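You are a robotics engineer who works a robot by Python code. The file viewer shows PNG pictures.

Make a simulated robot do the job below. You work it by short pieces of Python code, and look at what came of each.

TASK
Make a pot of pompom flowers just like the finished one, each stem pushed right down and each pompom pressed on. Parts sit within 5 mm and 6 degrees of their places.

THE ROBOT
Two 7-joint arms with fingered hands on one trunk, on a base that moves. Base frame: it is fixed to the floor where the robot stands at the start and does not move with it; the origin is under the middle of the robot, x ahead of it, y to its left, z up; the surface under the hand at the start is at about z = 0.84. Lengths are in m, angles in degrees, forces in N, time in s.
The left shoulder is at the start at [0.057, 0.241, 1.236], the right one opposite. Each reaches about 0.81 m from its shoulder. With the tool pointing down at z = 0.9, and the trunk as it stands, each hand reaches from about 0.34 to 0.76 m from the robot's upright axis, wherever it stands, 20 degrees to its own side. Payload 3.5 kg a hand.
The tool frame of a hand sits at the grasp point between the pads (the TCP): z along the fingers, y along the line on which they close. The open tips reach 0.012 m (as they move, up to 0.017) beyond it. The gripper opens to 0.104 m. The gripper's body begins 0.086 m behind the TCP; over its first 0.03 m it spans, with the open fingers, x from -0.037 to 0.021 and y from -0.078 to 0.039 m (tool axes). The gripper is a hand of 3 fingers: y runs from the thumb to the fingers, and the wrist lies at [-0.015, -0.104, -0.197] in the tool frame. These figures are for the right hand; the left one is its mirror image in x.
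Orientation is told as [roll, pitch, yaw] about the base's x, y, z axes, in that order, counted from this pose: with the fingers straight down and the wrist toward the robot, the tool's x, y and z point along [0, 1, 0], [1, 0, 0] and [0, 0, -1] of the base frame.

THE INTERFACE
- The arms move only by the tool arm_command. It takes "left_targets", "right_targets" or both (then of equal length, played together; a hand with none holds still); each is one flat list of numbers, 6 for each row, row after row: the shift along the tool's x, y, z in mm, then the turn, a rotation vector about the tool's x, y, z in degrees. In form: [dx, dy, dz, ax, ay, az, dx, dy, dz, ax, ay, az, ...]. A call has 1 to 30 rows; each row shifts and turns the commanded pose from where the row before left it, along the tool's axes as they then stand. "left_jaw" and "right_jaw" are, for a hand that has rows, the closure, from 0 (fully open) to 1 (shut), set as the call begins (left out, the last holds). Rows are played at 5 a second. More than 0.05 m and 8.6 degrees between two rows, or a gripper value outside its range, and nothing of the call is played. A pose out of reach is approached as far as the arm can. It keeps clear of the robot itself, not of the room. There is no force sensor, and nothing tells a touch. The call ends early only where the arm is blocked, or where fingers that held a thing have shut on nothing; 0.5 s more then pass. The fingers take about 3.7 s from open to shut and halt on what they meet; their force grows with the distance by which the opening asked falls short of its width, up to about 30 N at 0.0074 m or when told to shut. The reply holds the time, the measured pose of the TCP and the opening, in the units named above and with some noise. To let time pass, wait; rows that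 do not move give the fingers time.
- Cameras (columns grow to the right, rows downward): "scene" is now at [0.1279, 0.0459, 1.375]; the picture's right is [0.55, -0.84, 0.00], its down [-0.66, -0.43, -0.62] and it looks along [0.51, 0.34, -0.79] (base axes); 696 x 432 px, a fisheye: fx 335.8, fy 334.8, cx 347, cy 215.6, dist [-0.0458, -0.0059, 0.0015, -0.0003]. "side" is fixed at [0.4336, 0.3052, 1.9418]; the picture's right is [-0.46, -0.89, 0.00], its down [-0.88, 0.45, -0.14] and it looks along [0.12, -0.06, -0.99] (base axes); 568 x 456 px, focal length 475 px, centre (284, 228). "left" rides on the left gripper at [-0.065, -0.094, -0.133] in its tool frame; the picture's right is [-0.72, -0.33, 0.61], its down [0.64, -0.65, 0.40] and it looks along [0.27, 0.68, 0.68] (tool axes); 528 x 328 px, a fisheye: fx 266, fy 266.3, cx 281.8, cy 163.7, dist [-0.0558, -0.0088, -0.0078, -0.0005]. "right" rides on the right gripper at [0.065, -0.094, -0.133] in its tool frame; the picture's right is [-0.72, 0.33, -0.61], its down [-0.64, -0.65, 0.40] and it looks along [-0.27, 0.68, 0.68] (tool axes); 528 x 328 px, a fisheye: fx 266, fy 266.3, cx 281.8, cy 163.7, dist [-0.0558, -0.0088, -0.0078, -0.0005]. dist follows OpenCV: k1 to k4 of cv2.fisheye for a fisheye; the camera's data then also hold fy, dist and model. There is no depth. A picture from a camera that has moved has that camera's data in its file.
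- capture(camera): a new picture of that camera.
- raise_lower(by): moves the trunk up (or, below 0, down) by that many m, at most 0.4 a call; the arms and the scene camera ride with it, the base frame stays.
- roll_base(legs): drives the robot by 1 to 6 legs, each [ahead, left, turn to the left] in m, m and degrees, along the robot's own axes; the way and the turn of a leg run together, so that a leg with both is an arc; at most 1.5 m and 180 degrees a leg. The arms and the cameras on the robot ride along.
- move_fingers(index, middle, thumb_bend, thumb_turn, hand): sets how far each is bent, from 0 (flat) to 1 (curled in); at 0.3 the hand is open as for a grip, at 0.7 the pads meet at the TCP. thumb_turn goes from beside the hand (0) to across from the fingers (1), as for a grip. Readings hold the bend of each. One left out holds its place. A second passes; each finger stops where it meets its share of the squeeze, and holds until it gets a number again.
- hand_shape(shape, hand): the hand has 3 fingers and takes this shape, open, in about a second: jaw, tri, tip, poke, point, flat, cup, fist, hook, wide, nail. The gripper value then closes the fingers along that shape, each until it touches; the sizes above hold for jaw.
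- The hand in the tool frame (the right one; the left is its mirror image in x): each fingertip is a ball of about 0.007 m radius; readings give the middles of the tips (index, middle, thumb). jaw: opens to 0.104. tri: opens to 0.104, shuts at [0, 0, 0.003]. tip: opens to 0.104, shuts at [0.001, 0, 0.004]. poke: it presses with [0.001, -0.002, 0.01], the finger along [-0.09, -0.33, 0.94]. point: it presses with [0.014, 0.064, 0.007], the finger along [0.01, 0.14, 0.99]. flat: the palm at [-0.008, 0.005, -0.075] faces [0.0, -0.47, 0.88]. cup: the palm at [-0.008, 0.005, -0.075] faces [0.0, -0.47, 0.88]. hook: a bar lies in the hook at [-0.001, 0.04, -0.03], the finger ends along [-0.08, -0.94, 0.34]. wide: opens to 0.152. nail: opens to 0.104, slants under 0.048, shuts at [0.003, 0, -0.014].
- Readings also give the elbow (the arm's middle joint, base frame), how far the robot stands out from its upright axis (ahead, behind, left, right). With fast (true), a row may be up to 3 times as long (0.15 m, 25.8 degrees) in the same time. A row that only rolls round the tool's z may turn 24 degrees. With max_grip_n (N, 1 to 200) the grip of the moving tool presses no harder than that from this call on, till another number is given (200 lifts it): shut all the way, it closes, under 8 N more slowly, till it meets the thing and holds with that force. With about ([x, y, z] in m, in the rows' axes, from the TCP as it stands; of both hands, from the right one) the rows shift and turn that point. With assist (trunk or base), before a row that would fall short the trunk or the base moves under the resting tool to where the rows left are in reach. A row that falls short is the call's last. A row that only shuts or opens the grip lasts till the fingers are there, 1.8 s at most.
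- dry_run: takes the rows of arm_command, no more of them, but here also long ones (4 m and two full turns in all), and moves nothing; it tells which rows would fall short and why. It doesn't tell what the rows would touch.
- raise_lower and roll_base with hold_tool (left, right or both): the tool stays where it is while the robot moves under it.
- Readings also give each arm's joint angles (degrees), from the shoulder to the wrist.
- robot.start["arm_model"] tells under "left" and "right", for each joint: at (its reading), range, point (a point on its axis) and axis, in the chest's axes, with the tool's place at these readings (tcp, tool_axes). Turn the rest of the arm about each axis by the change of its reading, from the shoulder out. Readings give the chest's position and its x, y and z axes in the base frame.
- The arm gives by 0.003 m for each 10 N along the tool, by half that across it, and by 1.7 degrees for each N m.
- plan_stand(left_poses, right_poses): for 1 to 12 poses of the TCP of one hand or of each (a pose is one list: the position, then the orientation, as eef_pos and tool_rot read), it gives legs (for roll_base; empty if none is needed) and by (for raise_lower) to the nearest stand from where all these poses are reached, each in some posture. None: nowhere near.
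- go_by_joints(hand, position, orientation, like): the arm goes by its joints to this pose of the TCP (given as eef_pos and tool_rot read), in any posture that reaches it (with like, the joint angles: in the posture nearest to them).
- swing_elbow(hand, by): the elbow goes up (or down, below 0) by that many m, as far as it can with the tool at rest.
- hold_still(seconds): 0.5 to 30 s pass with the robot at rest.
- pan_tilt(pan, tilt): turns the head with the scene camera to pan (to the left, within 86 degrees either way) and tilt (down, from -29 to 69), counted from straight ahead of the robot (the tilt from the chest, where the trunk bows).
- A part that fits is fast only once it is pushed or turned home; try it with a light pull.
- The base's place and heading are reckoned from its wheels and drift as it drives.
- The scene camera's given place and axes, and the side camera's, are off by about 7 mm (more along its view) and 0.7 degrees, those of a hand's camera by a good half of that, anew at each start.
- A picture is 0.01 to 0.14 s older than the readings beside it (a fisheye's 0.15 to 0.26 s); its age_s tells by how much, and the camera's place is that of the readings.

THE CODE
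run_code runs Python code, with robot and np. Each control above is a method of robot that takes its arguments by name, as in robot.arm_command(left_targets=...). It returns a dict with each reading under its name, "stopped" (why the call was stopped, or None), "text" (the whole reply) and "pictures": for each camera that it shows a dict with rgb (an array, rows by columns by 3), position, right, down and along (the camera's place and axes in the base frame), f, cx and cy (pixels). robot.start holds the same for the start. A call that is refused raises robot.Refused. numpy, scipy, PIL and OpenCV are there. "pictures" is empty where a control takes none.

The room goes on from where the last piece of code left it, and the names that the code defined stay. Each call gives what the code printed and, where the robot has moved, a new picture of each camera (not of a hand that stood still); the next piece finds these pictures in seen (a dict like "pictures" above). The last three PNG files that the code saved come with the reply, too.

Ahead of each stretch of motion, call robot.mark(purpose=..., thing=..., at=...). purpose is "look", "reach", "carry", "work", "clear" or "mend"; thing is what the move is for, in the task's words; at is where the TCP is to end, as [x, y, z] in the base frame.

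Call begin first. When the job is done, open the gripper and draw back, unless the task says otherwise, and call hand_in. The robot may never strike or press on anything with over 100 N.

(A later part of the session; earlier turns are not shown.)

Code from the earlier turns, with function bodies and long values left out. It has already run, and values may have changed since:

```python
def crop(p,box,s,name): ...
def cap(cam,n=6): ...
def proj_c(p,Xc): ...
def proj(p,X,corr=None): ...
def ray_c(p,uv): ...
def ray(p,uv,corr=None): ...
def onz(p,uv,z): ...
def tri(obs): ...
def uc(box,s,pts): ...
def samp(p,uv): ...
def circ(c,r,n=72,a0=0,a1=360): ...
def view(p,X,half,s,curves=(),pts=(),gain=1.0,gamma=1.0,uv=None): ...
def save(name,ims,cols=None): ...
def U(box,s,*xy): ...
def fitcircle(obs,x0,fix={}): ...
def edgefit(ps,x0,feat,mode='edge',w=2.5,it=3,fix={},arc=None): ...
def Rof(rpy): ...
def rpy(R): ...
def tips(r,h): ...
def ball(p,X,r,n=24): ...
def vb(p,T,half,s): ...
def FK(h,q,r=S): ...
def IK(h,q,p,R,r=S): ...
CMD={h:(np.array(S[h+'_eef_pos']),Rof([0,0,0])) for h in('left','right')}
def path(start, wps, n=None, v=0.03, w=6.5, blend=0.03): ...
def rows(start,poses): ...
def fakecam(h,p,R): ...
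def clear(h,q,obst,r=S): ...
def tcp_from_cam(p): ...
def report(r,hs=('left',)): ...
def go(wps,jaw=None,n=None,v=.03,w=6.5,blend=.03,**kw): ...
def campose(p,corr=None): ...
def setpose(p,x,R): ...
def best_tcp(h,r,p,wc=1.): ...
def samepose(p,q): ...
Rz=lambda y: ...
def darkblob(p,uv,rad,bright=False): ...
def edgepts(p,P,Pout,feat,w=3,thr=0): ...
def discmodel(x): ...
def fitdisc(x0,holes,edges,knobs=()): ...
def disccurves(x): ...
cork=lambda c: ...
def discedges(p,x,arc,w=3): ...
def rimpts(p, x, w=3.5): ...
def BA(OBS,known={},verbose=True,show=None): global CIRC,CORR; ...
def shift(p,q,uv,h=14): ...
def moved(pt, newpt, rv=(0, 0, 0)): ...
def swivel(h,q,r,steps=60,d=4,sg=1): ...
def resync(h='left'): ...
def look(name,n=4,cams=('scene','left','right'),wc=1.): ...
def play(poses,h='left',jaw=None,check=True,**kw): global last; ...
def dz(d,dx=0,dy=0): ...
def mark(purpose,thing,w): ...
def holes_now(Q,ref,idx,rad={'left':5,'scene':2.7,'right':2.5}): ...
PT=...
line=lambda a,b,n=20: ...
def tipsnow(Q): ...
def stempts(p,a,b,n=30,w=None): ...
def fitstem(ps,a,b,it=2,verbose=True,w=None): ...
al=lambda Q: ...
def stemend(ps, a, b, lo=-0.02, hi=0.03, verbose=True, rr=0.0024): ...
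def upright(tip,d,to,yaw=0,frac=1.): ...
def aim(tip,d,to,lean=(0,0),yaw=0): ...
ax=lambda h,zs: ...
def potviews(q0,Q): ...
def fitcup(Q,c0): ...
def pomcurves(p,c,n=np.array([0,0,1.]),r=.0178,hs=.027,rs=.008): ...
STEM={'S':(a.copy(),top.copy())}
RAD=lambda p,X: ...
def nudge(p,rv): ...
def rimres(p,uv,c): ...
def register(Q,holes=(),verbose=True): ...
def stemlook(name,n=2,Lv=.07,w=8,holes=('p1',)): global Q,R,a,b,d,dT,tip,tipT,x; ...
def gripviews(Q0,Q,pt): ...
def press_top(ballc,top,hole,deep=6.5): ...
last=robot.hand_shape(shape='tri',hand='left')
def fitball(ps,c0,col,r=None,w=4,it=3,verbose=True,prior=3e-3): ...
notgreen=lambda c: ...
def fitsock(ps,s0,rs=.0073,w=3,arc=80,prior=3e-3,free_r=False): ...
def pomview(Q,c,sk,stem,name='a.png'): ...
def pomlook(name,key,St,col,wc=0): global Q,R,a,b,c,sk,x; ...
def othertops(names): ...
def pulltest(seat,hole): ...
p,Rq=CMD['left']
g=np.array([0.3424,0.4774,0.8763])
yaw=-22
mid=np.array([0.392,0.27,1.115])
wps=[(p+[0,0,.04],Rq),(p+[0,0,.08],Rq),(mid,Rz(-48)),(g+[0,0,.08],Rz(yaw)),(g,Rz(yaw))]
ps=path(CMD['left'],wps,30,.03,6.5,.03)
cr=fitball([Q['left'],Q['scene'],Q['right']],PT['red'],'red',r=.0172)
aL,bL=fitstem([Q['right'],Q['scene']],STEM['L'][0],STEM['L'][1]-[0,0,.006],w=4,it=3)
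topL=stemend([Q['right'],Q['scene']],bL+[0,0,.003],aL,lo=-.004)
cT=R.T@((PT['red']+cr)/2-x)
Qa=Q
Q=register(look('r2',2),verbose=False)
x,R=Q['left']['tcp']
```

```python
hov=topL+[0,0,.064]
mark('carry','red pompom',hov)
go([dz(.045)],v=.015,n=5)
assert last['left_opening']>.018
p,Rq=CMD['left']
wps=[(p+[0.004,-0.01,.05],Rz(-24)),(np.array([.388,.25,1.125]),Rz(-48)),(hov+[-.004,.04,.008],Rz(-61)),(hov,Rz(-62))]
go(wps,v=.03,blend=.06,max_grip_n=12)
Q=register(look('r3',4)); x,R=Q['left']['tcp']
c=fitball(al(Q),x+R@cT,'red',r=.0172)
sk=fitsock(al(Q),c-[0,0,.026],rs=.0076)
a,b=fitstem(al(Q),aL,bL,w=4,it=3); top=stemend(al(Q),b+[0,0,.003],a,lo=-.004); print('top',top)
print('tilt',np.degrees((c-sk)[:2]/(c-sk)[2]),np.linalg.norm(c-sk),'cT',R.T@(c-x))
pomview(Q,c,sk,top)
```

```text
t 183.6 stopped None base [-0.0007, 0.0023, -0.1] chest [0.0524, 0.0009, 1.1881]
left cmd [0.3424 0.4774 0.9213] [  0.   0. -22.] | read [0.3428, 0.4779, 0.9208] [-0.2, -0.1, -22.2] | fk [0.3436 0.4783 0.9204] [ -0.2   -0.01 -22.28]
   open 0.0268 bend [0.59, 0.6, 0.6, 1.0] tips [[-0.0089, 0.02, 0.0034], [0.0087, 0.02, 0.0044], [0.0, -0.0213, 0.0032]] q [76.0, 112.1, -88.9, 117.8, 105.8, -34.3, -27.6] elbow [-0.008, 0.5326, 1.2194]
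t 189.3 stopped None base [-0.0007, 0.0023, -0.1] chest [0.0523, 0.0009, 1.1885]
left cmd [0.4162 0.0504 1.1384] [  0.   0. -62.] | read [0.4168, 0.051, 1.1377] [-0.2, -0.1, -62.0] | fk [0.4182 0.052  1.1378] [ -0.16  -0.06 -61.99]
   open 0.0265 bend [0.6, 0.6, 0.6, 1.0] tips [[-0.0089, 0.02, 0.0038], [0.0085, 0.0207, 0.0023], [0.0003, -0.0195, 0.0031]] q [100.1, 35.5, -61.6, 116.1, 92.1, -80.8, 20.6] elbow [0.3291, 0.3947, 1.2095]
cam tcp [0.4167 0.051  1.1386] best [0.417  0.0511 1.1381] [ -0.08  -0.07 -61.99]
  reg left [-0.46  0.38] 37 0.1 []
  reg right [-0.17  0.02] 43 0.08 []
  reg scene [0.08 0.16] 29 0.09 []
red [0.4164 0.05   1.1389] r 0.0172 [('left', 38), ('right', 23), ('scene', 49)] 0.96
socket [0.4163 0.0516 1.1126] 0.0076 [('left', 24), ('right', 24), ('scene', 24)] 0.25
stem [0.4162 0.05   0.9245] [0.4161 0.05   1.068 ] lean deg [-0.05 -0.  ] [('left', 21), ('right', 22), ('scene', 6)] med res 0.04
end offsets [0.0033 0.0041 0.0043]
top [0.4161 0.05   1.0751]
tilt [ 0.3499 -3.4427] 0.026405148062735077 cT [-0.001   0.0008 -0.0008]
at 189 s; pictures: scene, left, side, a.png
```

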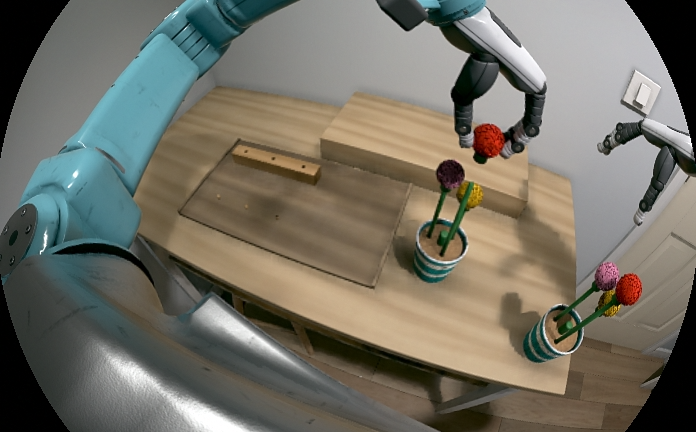

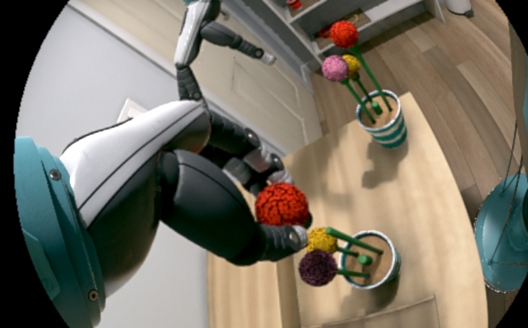

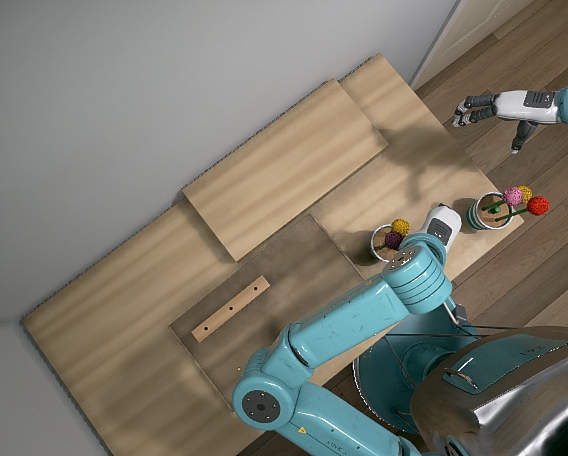

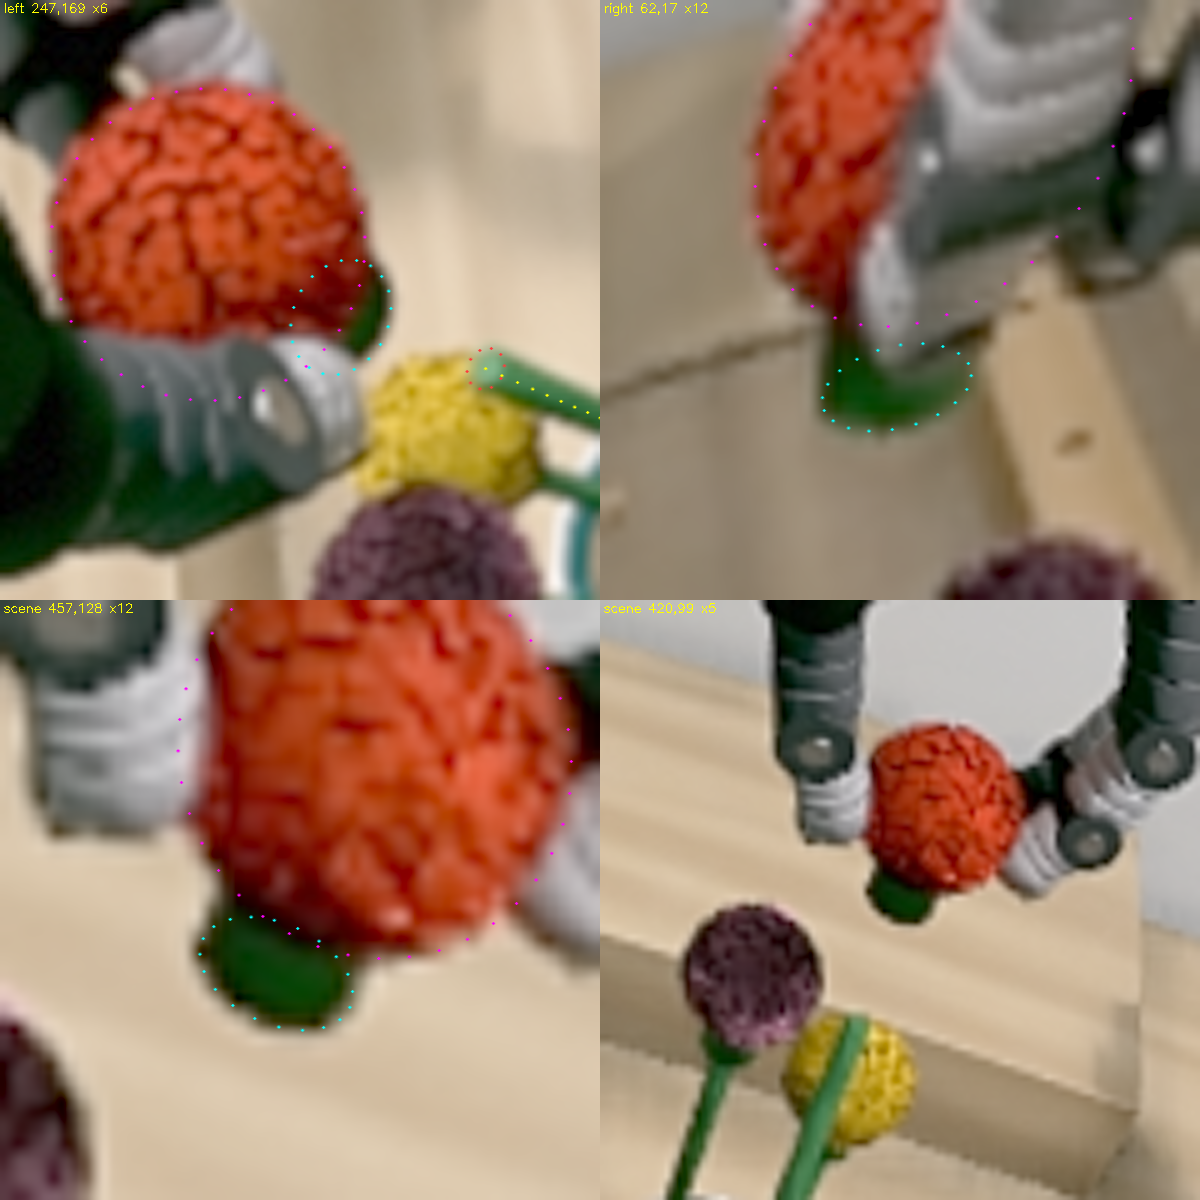

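```python
sT=R.T@(sk-x); cT=R.T@(c-x)
top=np.array([0.4161,0.0501,1.0748])
dd=np.array([np.radians(.4),np.radians(-3.0),1]); dd/=np.linalg.norm(dd)
w=aim(sk,dd,top+[0,0,.007]); print(w[0],rpy(w[1]))
mark('carry','red pompom',w)
go([w],v=.008,w=1.5,n=7)
Q=register(look('r4',4)); x,R=Q['left']['tcp']
print('pred socket',x+R@sT,'ball',x+R@cT)
c=fitball(al(Q),x+R@cT,'red',r=.0172)
sk=fitsock(al(Q),x+R@sT,rs=.0076)
a,b=fitstem(al(Q),aL,bL,w=4,it=3)
print('tilt',np.degrees((c-sk)[:2]/(c-sk)[2]),np.linalg.norm(c-sk),'sock-top',sk-top)
pomview(Q,c,sk,top)
```

```text
[0.4159 0.0503 1.1077] [ -1.0551  -2.8338 -61.9739]
t 191.1 stopped None base [-0.0007, 0.0023, -0.1] chest [0.0524, 0.001, 1.1885]
left cmd [0.4159 0.0503 1.1077] [ -1.06  -2.83 -61.97] | read [0.4159, 0.0506, 1.1068] [-0.8, -2.8, -62.3] | fk [0.4174 0.0514 1.1071] [ -0.94  -2.79 -62.21]
   open 0.0265 bend [0.6, 0.61, 0.6, 1.0] tips [[-0.0089, 0.02, 0.0038], [0.0085, 0.0207, 0.0023], [-0.0012, -0.0195, 0.0034]] q [94.6, 38.5, -62.2, 120.5, 87.9, -75.7, 20.6] elbow [0.3226, 0.4057, 1.1821]
cam tcp [0.4158 0.0529 1.1063] best [0.4162 0.0513 1.107 ] [ -0.89  -2.8  -62.13]
  reg left [0.26 0.23] 38 0.05 []
  reg right [-0.2  -0.01] 44 0.06 []
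  reg scene [0.04 0.17] 29 0.09 []
pred socket [0.4158 0.0505 1.0814] ball [0.4157 0.0502 1.1078]
red [0.4153 0.0496 1.1084] r 0.0172 [('left', 39), ('right', 26), ('scene', 47)] 0.97
socket [0.4152 0.0498 1.0824] 0.0076 [('left', 15), ('right', 14), ('scene', 20)] 0.24
stem [0.4162 0.0502 0.9245] [0.4162 0.0504 1.068 ] lean deg [-0.01  0.09] [('left', 23), ('right', 21), ('scene', 3)] med res 0.04
tilt [ 0.2871 -0.4598] 0.026009766530643123 sock-top [-0.0009 -0.0003  0.0076]
at 191 s; pictures: scene, left, side, a.png
```

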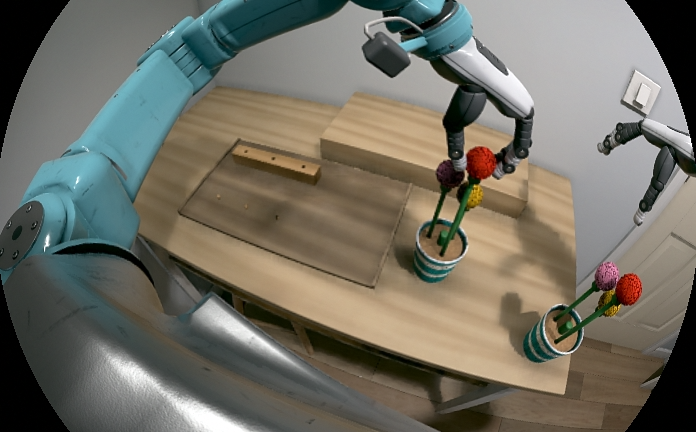

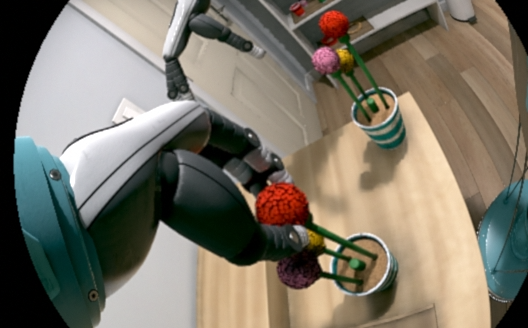

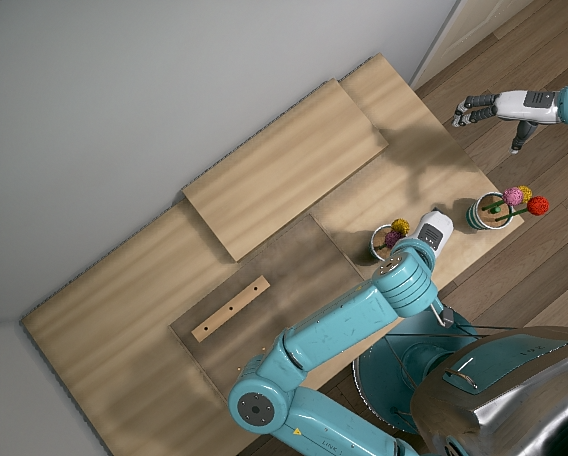

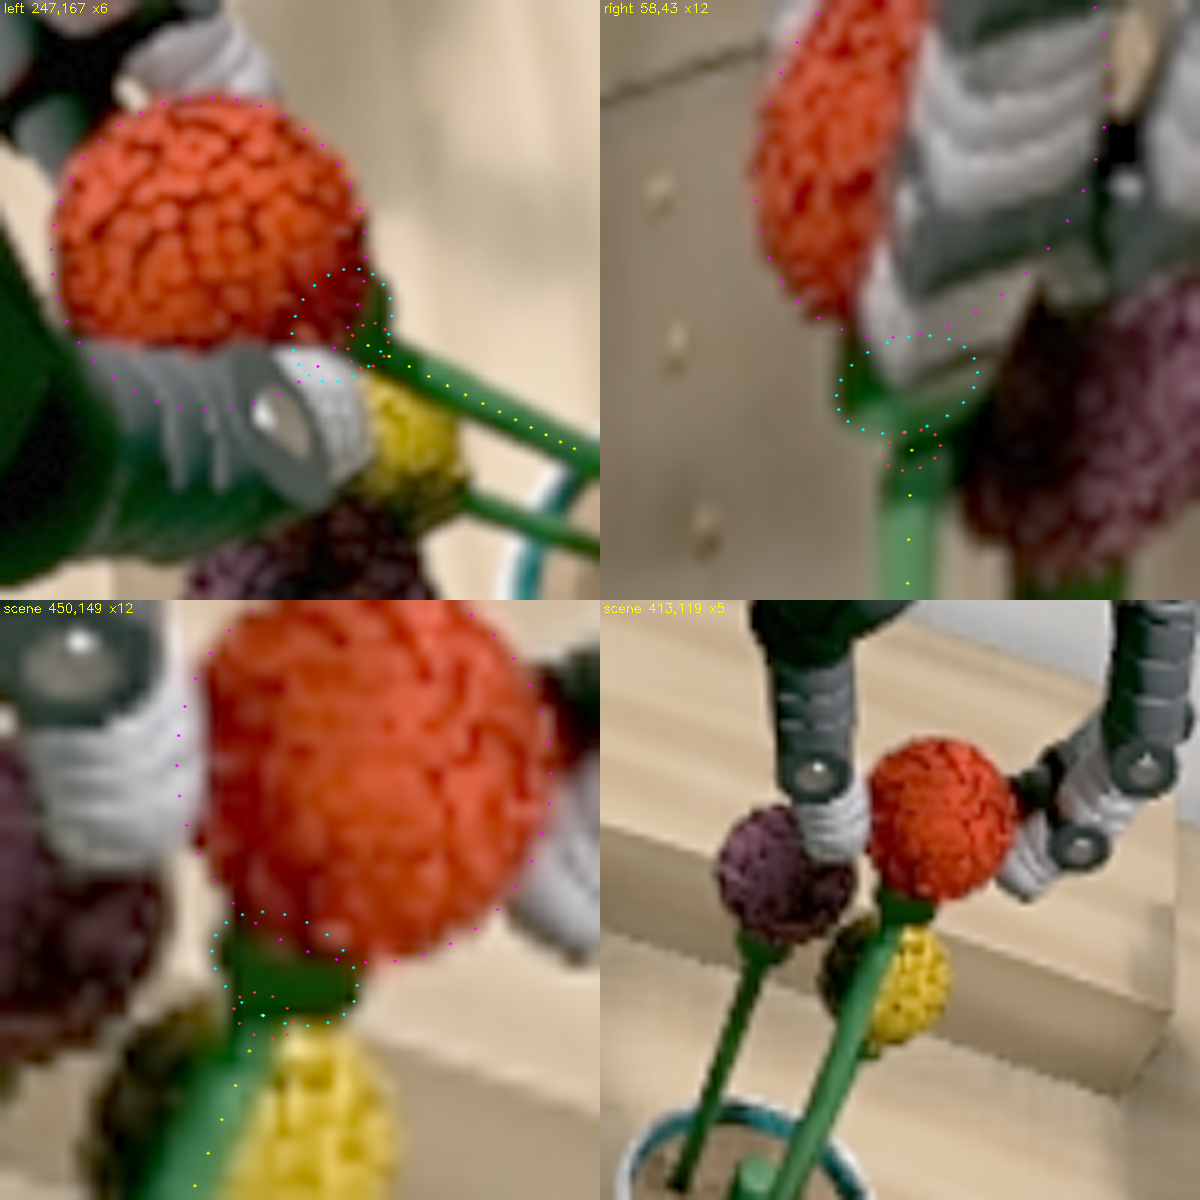

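```python
Q0=Q
w1=dz(-.004,.0006,.0001); w=dz(-.0125,.0006,.0001)
mark('carry','red pompom',w)
go([w1,w],v=.003,n=6,blend=.002)
pomlook('r5','p1',top,'red')
print(shift(Q0['left'],Q['left'],(282,202)))
```

```text
t 192.5 stopped None base [-0.0007, 0.0023, -0.1] chest [0.0523, 0.0009, 1.1885]
left cmd [0.4165 0.0504 1.0952] [ -1.06  -2.83 -61.97] | read [0.4166, 0.0515, 1.0935] [-0.8, -2.8, -62.3] | fk [0.4181 0.0516 1.0948] [ -0.97  -2.78 -62.14]
   open 0.0265 bend [0.6, 0.61, 0.6, 1.0] tips [[-0.0089, 0.02, 0.0038], [0.0085, 0.0207, 0.0023], [-0.0012, -0.0195, 0.0034]] q [93.0, 39.0, -62.9, 121.3, 86.3, -74.7, 20.5] elbow [0.3184, 0.4073, 1.1774]
cam tcp [0.4169 0.0507 1.0951] best [0.4172 0.0513 1.0945] [ -0.84  -2.79 -62.22]
by hand pose: ball [0.4166 0.0502 1.0953] socket-stem [ 0.0007  0.0004 -0.0059]
stem [0.4162 0.05   0.9245] [0.4162 0.0495 1.0528] lean deg [ 0.03 -0.24] [('left', 23), ('right', 21), ('scene', 3)] med res 0.04
(array([ 0.0039, -0.0136]), 0.9981224748397229)
at 193 s; pictures: scene, left, side, a.png
```

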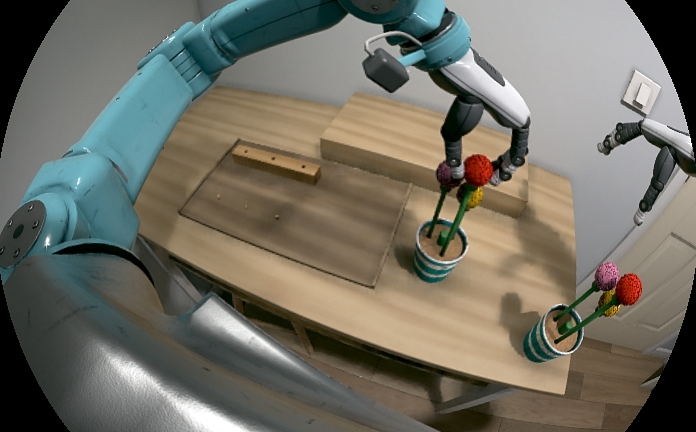

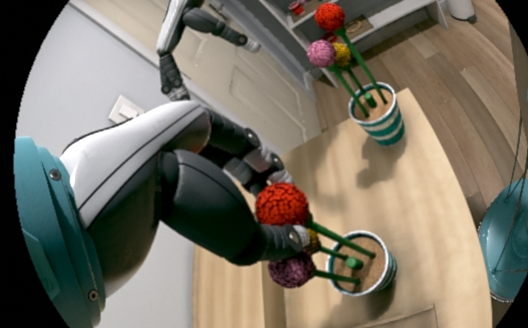

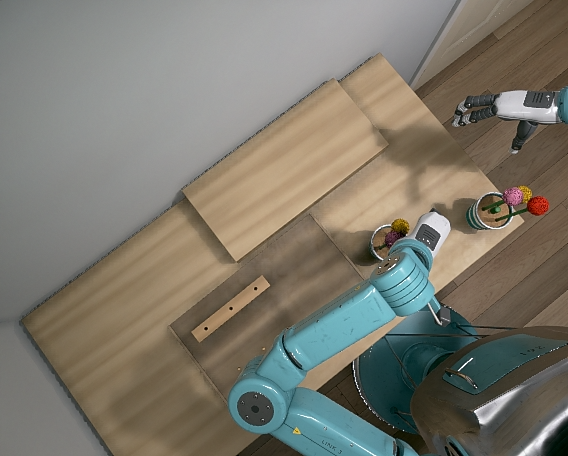

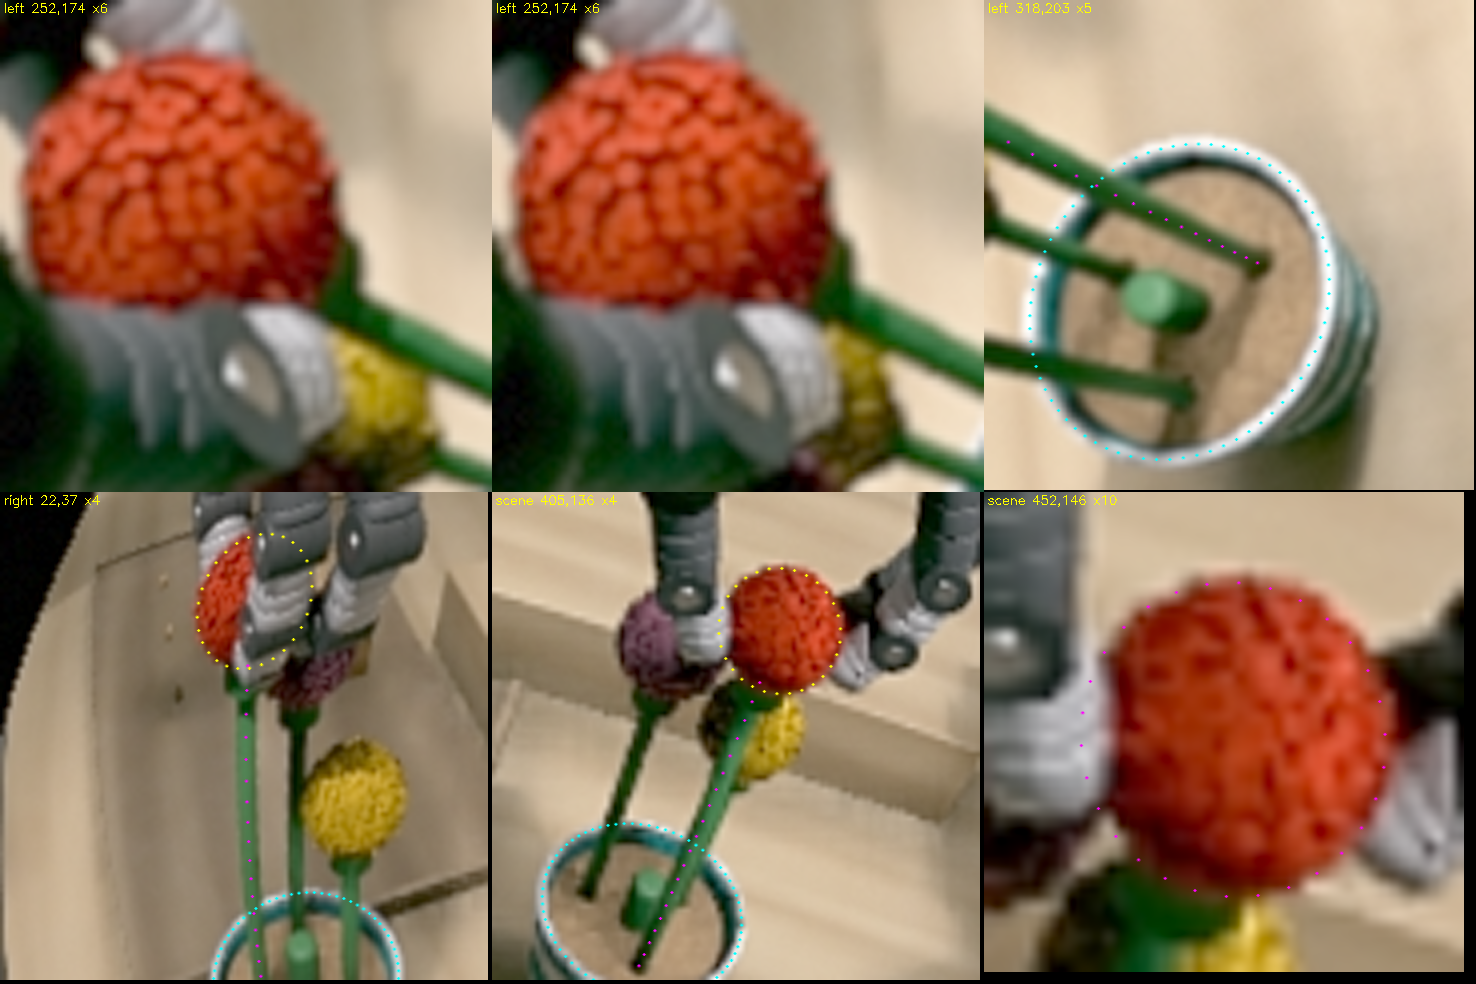

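```python
w=dz(-.0094)
mark('work','red pompom',w)
go([w],v=.002,n=7)
pomlook('r6','p1',top,'red')
print(shift(Q0['left'],Q['left'],(282,202)))
cb=fitball(al(Q),c,'red',r=.0172)
```

```text
t 194.0 stopped None base [-0.0007, 0.0023, -0.1] chest [0.051, -0.0004, 1.1881]
left cmd [0.4165 0.0504 1.0858] [ -1.06  -2.83 -61.97] | read [0.4181, 0.0501, 1.0888] [-0.7, -3.0, -62.2] | fk [0.4172 0.05   1.0886] [ -0.78  -3.07 -62.15]
   open 0.0266 bend [0.6, 0.61, 0.6, 1.0] tips [[-0.0089, 0.02, 0.0038], [0.0085, 0.0207, 0.0023], [-0.0012, -0.0195, 0.0034]] q [92.1, 39.3, -63.2, 121.9, 85.2, -74.0, 20.5] elbow [0.3225, 0.4127, 1.1756]
cam tcp [0.4174 0.0506 1.0884] best [0.4175 0.0502 1.0886] [ -0.7   -3.04 -62.17]
by hand pose: ball [0.417  0.0491 1.0894] socket-stem [ 0.0011 -0.0007 -0.0118]
stem [0.4162 0.05   0.9245] [0.4166 0.0489 1.0528] lean deg [ 0.16 -0.48] [('left', 20), ('right', 21), ('scene', 4)] med res 0.03
(array([-0.717 , -0.6939]), 0.9142325244372972)
red [0.4164 0.0492 1.0902] r 0.0172 [('left', 36), ('right', 26), ('scene', 49)] 0.88
at 194 s; pictures: scene, left, side, a.png
```

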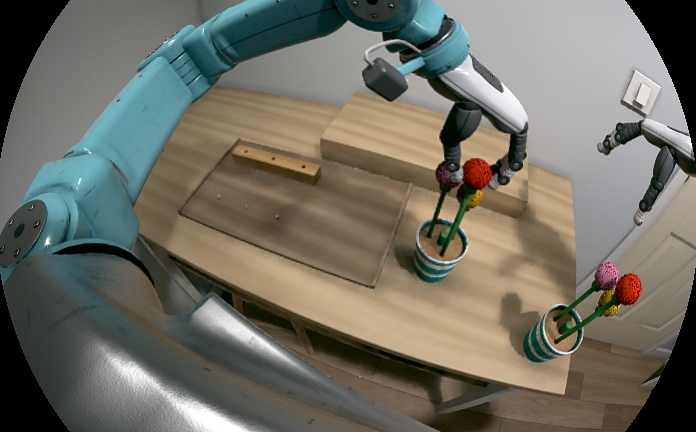

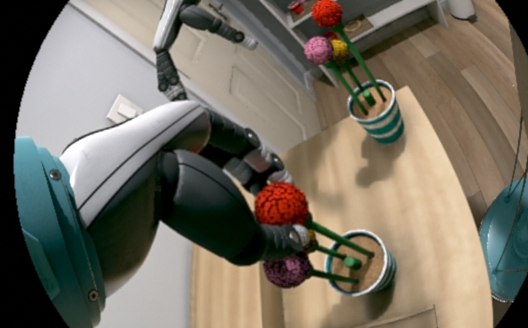

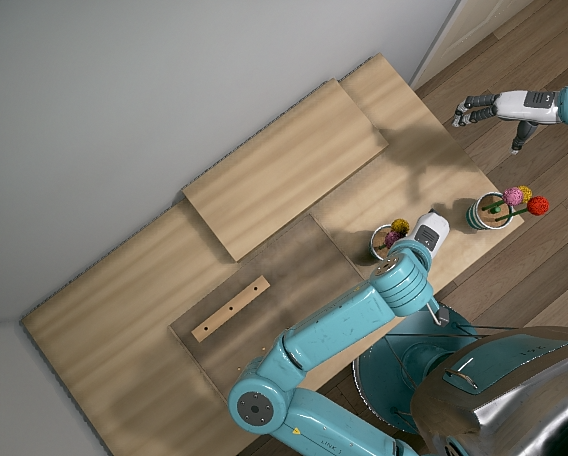

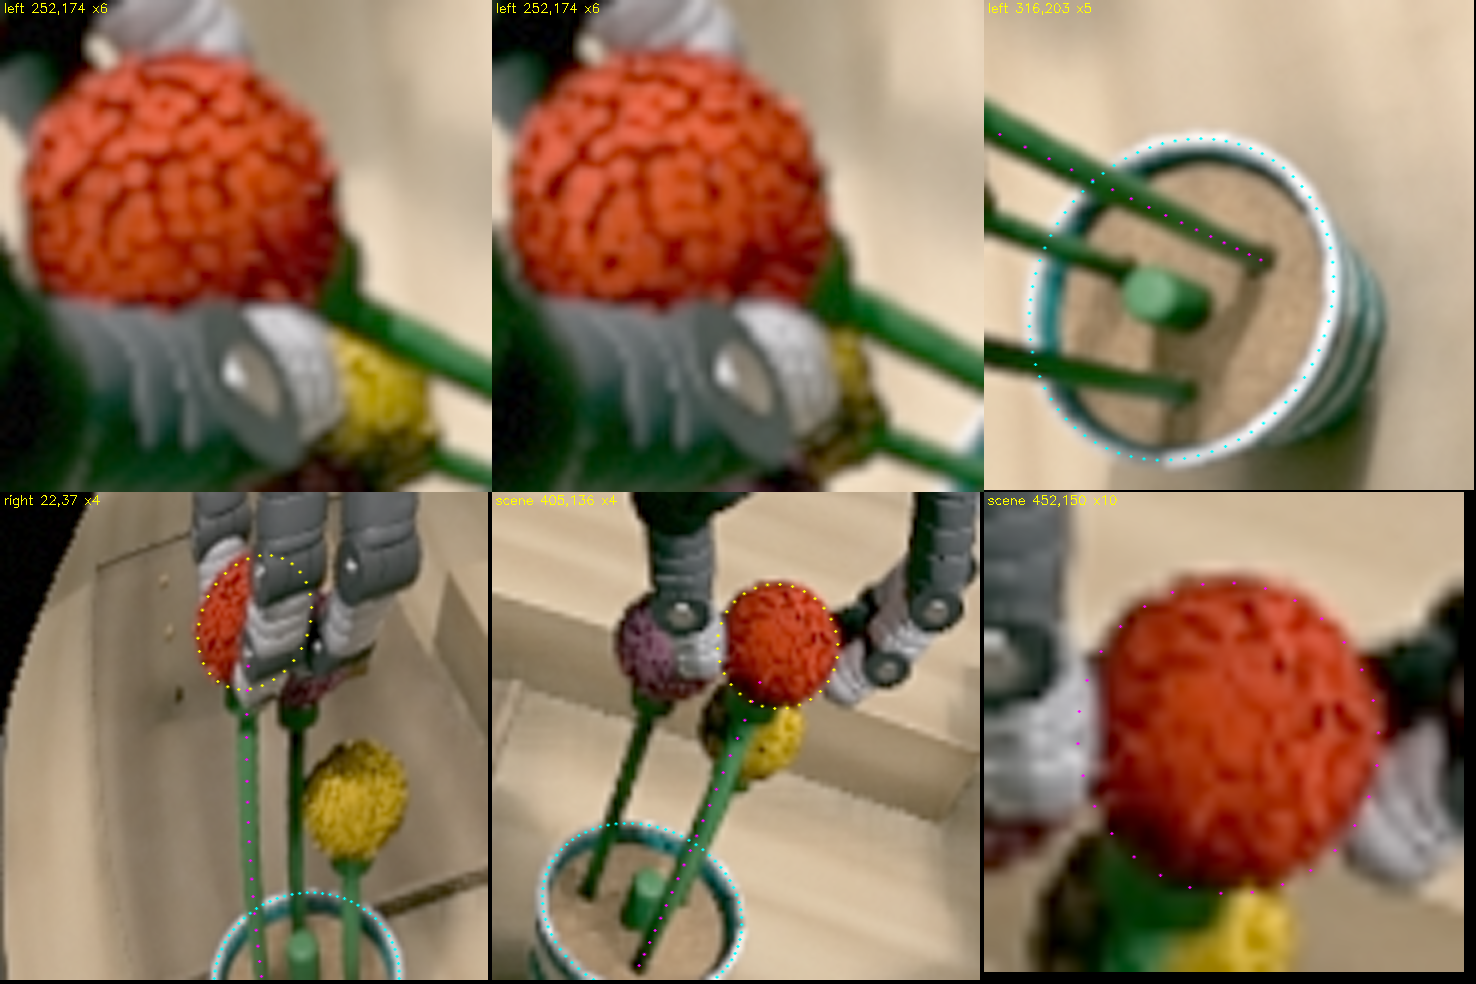

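```python
Qp=Q
seat=(np.array([0.4165,0.0507,1.0903]),CMD['left'][1])
mark('work','red pompom',seat[0]+[0.003,0,.0135])
pulltest(seat,PT['p1'])
pomlook('r7','p1',top,'red')
print(shift(Q0['left'],Q['left'],(282,202)),shift(Qp['left'],Q['left'],(282,202)))
cb=fitball(al(Q),c,'red',r=.0172)
```

```text
t 195.5 stopped None base [-0.0007, 0.0023, -0.1] chest [0.0519, 0.001, 1.1892]
left cmd [0.42   0.0507 1.1038] [ -2.03  -2.32 -61.93] | read [0.4212, 0.0514, 1.1022] [-1.7, -2.3, -62.2] | fk [0.4212 0.0518 1.1036] [ -1.73  -2.33 -62.13]
   open 0.0259 bend [0.6, 0.6, 0.6, 1.0] tips [[-0.0084, 0.0201, 0.0042], [0.0092, 0.0198, 0.0043], [-0.0001, -0.0191, 0.0032]] q [93.8, 38.2, -62.2, 119.2, 88.1, -75.8, 19.6] elbow [0.3249, 0.4051, 1.1807]
cam tcp [0.4199 0.0523 1.1039] best [0.4208 0.0518 1.1032] [ -1.66  -2.34 -62.14]
by hand pose: ball [0.4202 0.0507 1.1041] socket-stem [0.0038 0.0009 0.0029]
stem [0.415  0.0507 0.9245] [0.4177 0.0506 1.0528] lean deg [ 1.23 -0.04] [('left', 20), ('right', 21), ('scene', 3)] med res 0.05
(array([-0.8503,  0.4361]), 0.9249644618226253) (array([-0.1239,  1.1834]), 0.9321121288411534)
red [0.4194 0.0504 1.1037] r 0.0172 [('left', 40), ('right', 26), ('scene', 51)] 1.22
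at 196 s; pictures: scene, left, side, a.png
```

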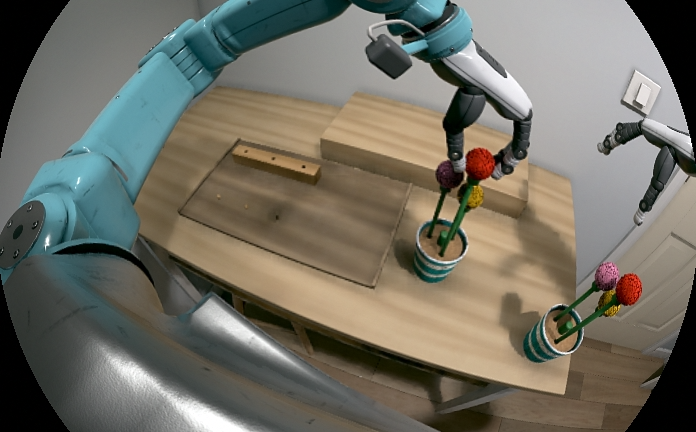

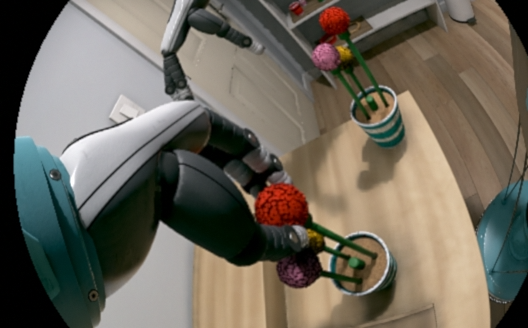

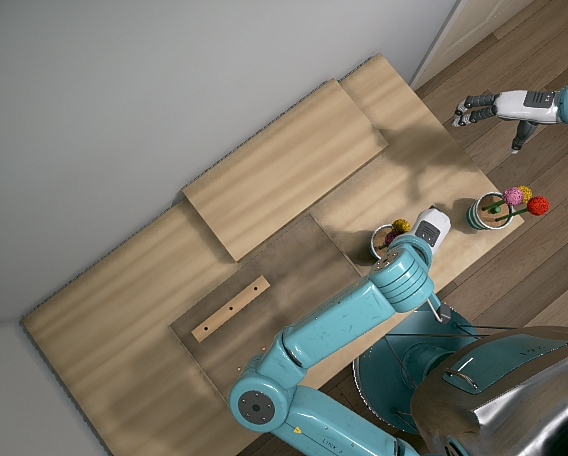

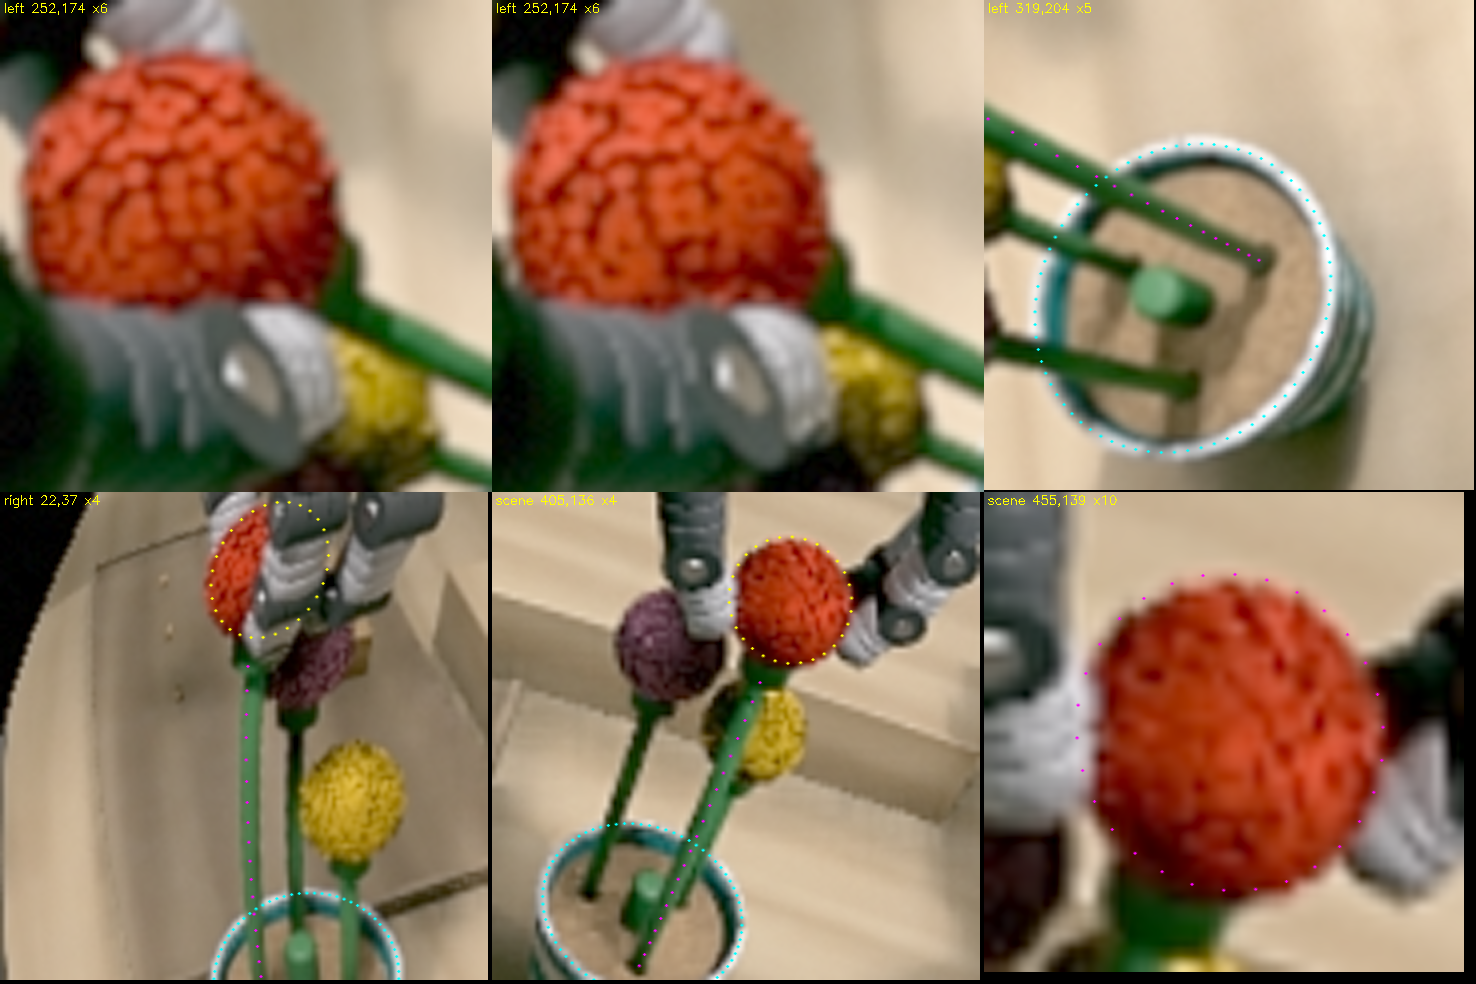

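```python
seat=(seat[0]+[0.0006,-0.0003,0],seat[1])
w=(seat[0]+[0,0,-.0035],seat[1])
mark('work','long stem with the red pompom',w)
go([(seat[0]+[0,0,.010],seat[1]),w],n=8,v=.004,w=.6,blend=.002)
pomlook('r8','p1',top,'red')
cb=fitball(al(Q),c,'red',r=.0172)
```

```text
t 197.5 stopped None base [-0.0007, 0.0023, -0.1] chest [0.0515, 0.0012, 1.1893]
left cmd [0.4171 0.0504 1.0868] [ -1.06  -2.83 -61.97] | read [0.4178, 0.0501, 1.0886] [-1.0, -3.0, -62.3] | fk [0.419  0.0518 1.09  ] [ -1.01  -2.94 -62.1 ]
   open 0.0261 bend [0.6, 0.61, 0.6, 1.0] tips [[-0.0084, 0.0201, 0.0042], [0.0092, 0.0198, 0.0043], [-0.0001, -0.0191, 0.0032]] q [91.9, 39.1, -62.9, 121.4, 85.4, -74.3, 20.2] elbow [0.3228, 0.4105, 1.1701]
cam tcp [0.4182 0.0499 1.0904] best [0.4183 0.0506 1.0897] [ -0.98  -3.02 -62.2 ]
by hand pose: ball [0.4178 0.0495 1.0905] socket-stem [ 0.0018 -0.0004 -0.0107]
stem [0.4151 0.0503 0.9245] [0.4173 0.0494 1.0528] lean deg [ 1.02 -0.43] [('left', 20), ('right', 22), ('scene', 2)] med res 0.04
red [0.4182 0.049  1.0902] r 0.0172 [('left', 38), ('right', 26), ('scene', 51)] 1.01
at 198 s; pictures: scene, left, side, a.png
```

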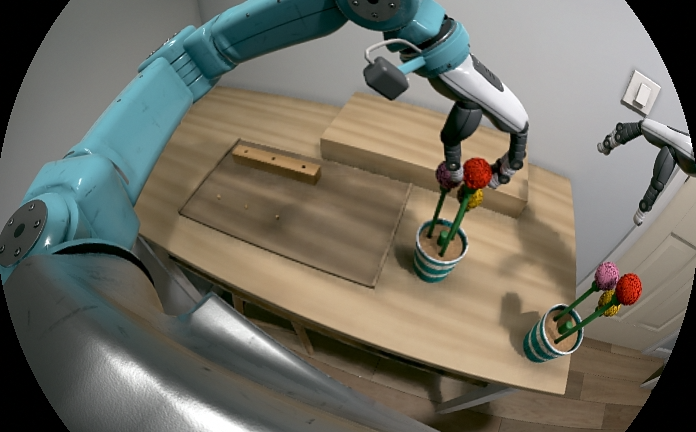

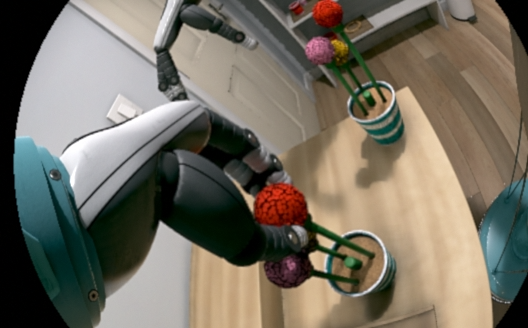

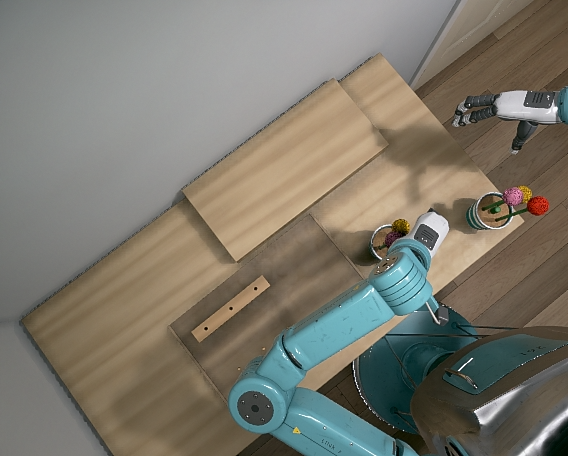

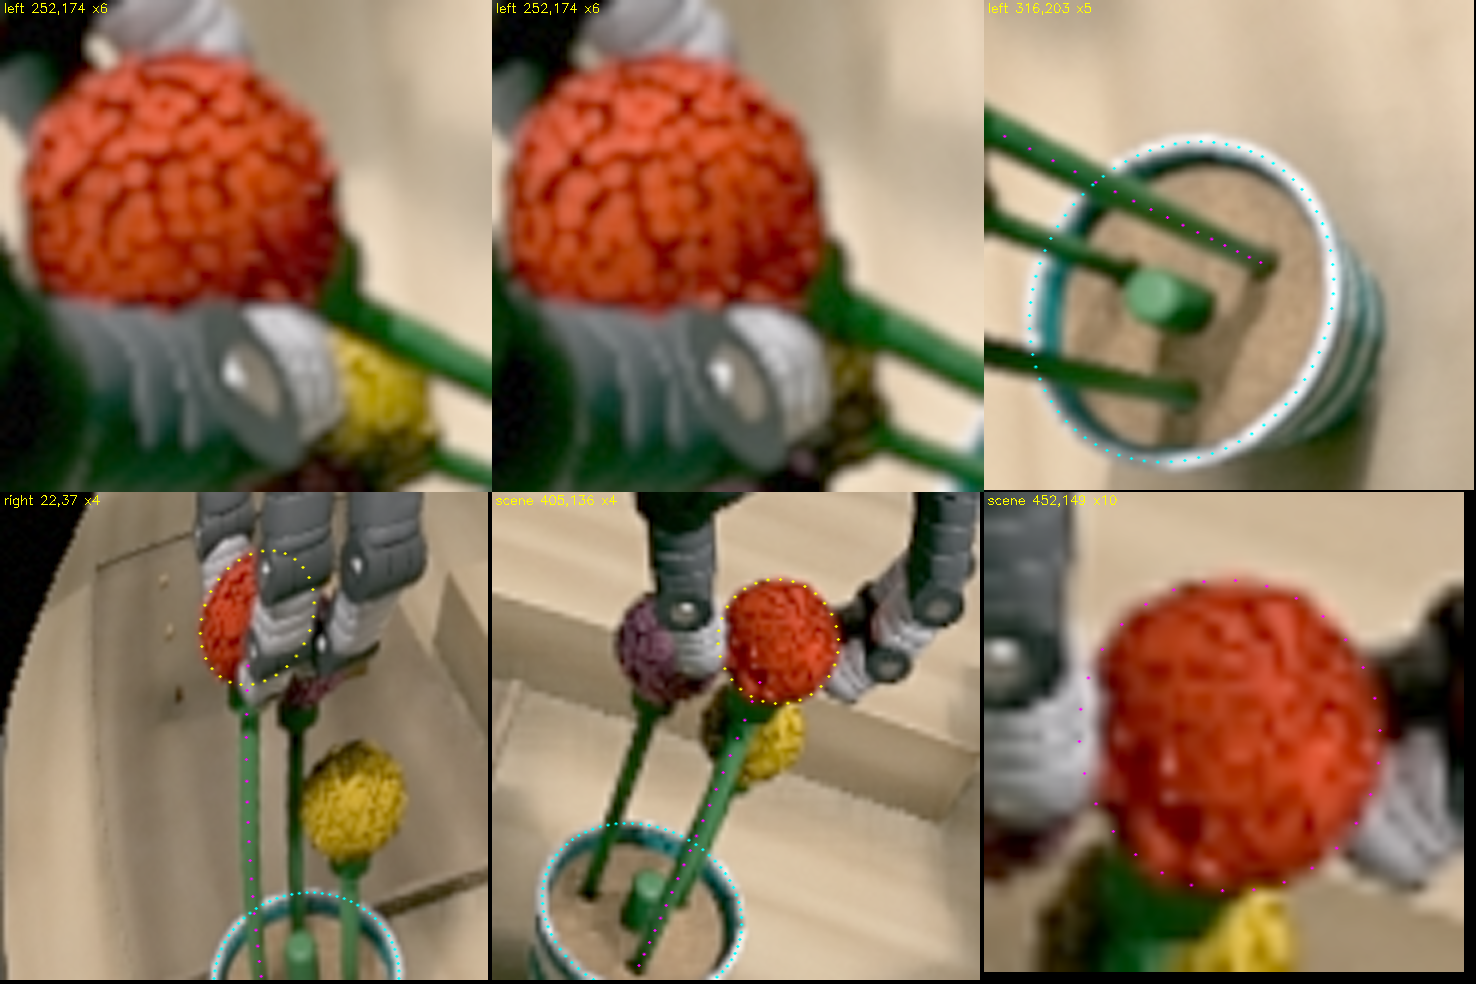

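```python
w=moved(cb,cb+[-.0025,.0003,.003],(-.1,-.7,0))
mark('work','long stem with the red pompom',w)
go([w],n=4,v=.002,w=.5)
pomlook('r9','p1',top,'red')
cb=fitball(al(Q),c,'red',r=.0172)
```

```text
t 198.6 stopped None base [-0.0007, 0.0023, -0.1] chest [0.0518, 0.0012, 1.1891]
left cmd [0.4146 0.0507 1.0898] [ -0.48  -3.25 -62.  ] | read [0.4155, 0.0511, 1.0896] [-0.3, -3.2, -62.3] | fk [0.4156 0.052  1.0907] [ -0.37  -3.07 -62.18]
   open 0.0261 bend [0.6, 0.6, 0.6, 1.0] tips [[-0.0084, 0.0201, 0.0042], [0.0092, 0.0198, 0.0043], [-0.0001, -0.0191, 0.0032]] q [92.1, 39.3, -62.8, 122.6, 84.9, -74.5, 21.0] elbow [0.319, 0.4132, 1.1697]
cam tcp [0.415  0.0513 1.09  ] best [0.4154 0.0515 1.0901] [ -0.29  -3.15 -62.22]
by hand pose: ball [0.4148 0.0504 1.0909] socket-stem [-0.0009  0.0006 -0.0103]
stem [0.4148 0.0505 0.9245] [0.4158 0.0502 1.0528] lean deg [ 0.44 -0.13] [('left', 21), ('right', 21), ('scene', 2)] med res 0.04
red [0.416  0.0503 1.0906] r 0.0172 [('left', 40), ('right', 25), ('scene', 52)] 1.05
at 199 s; pictures: scene, left, side, a.png
```

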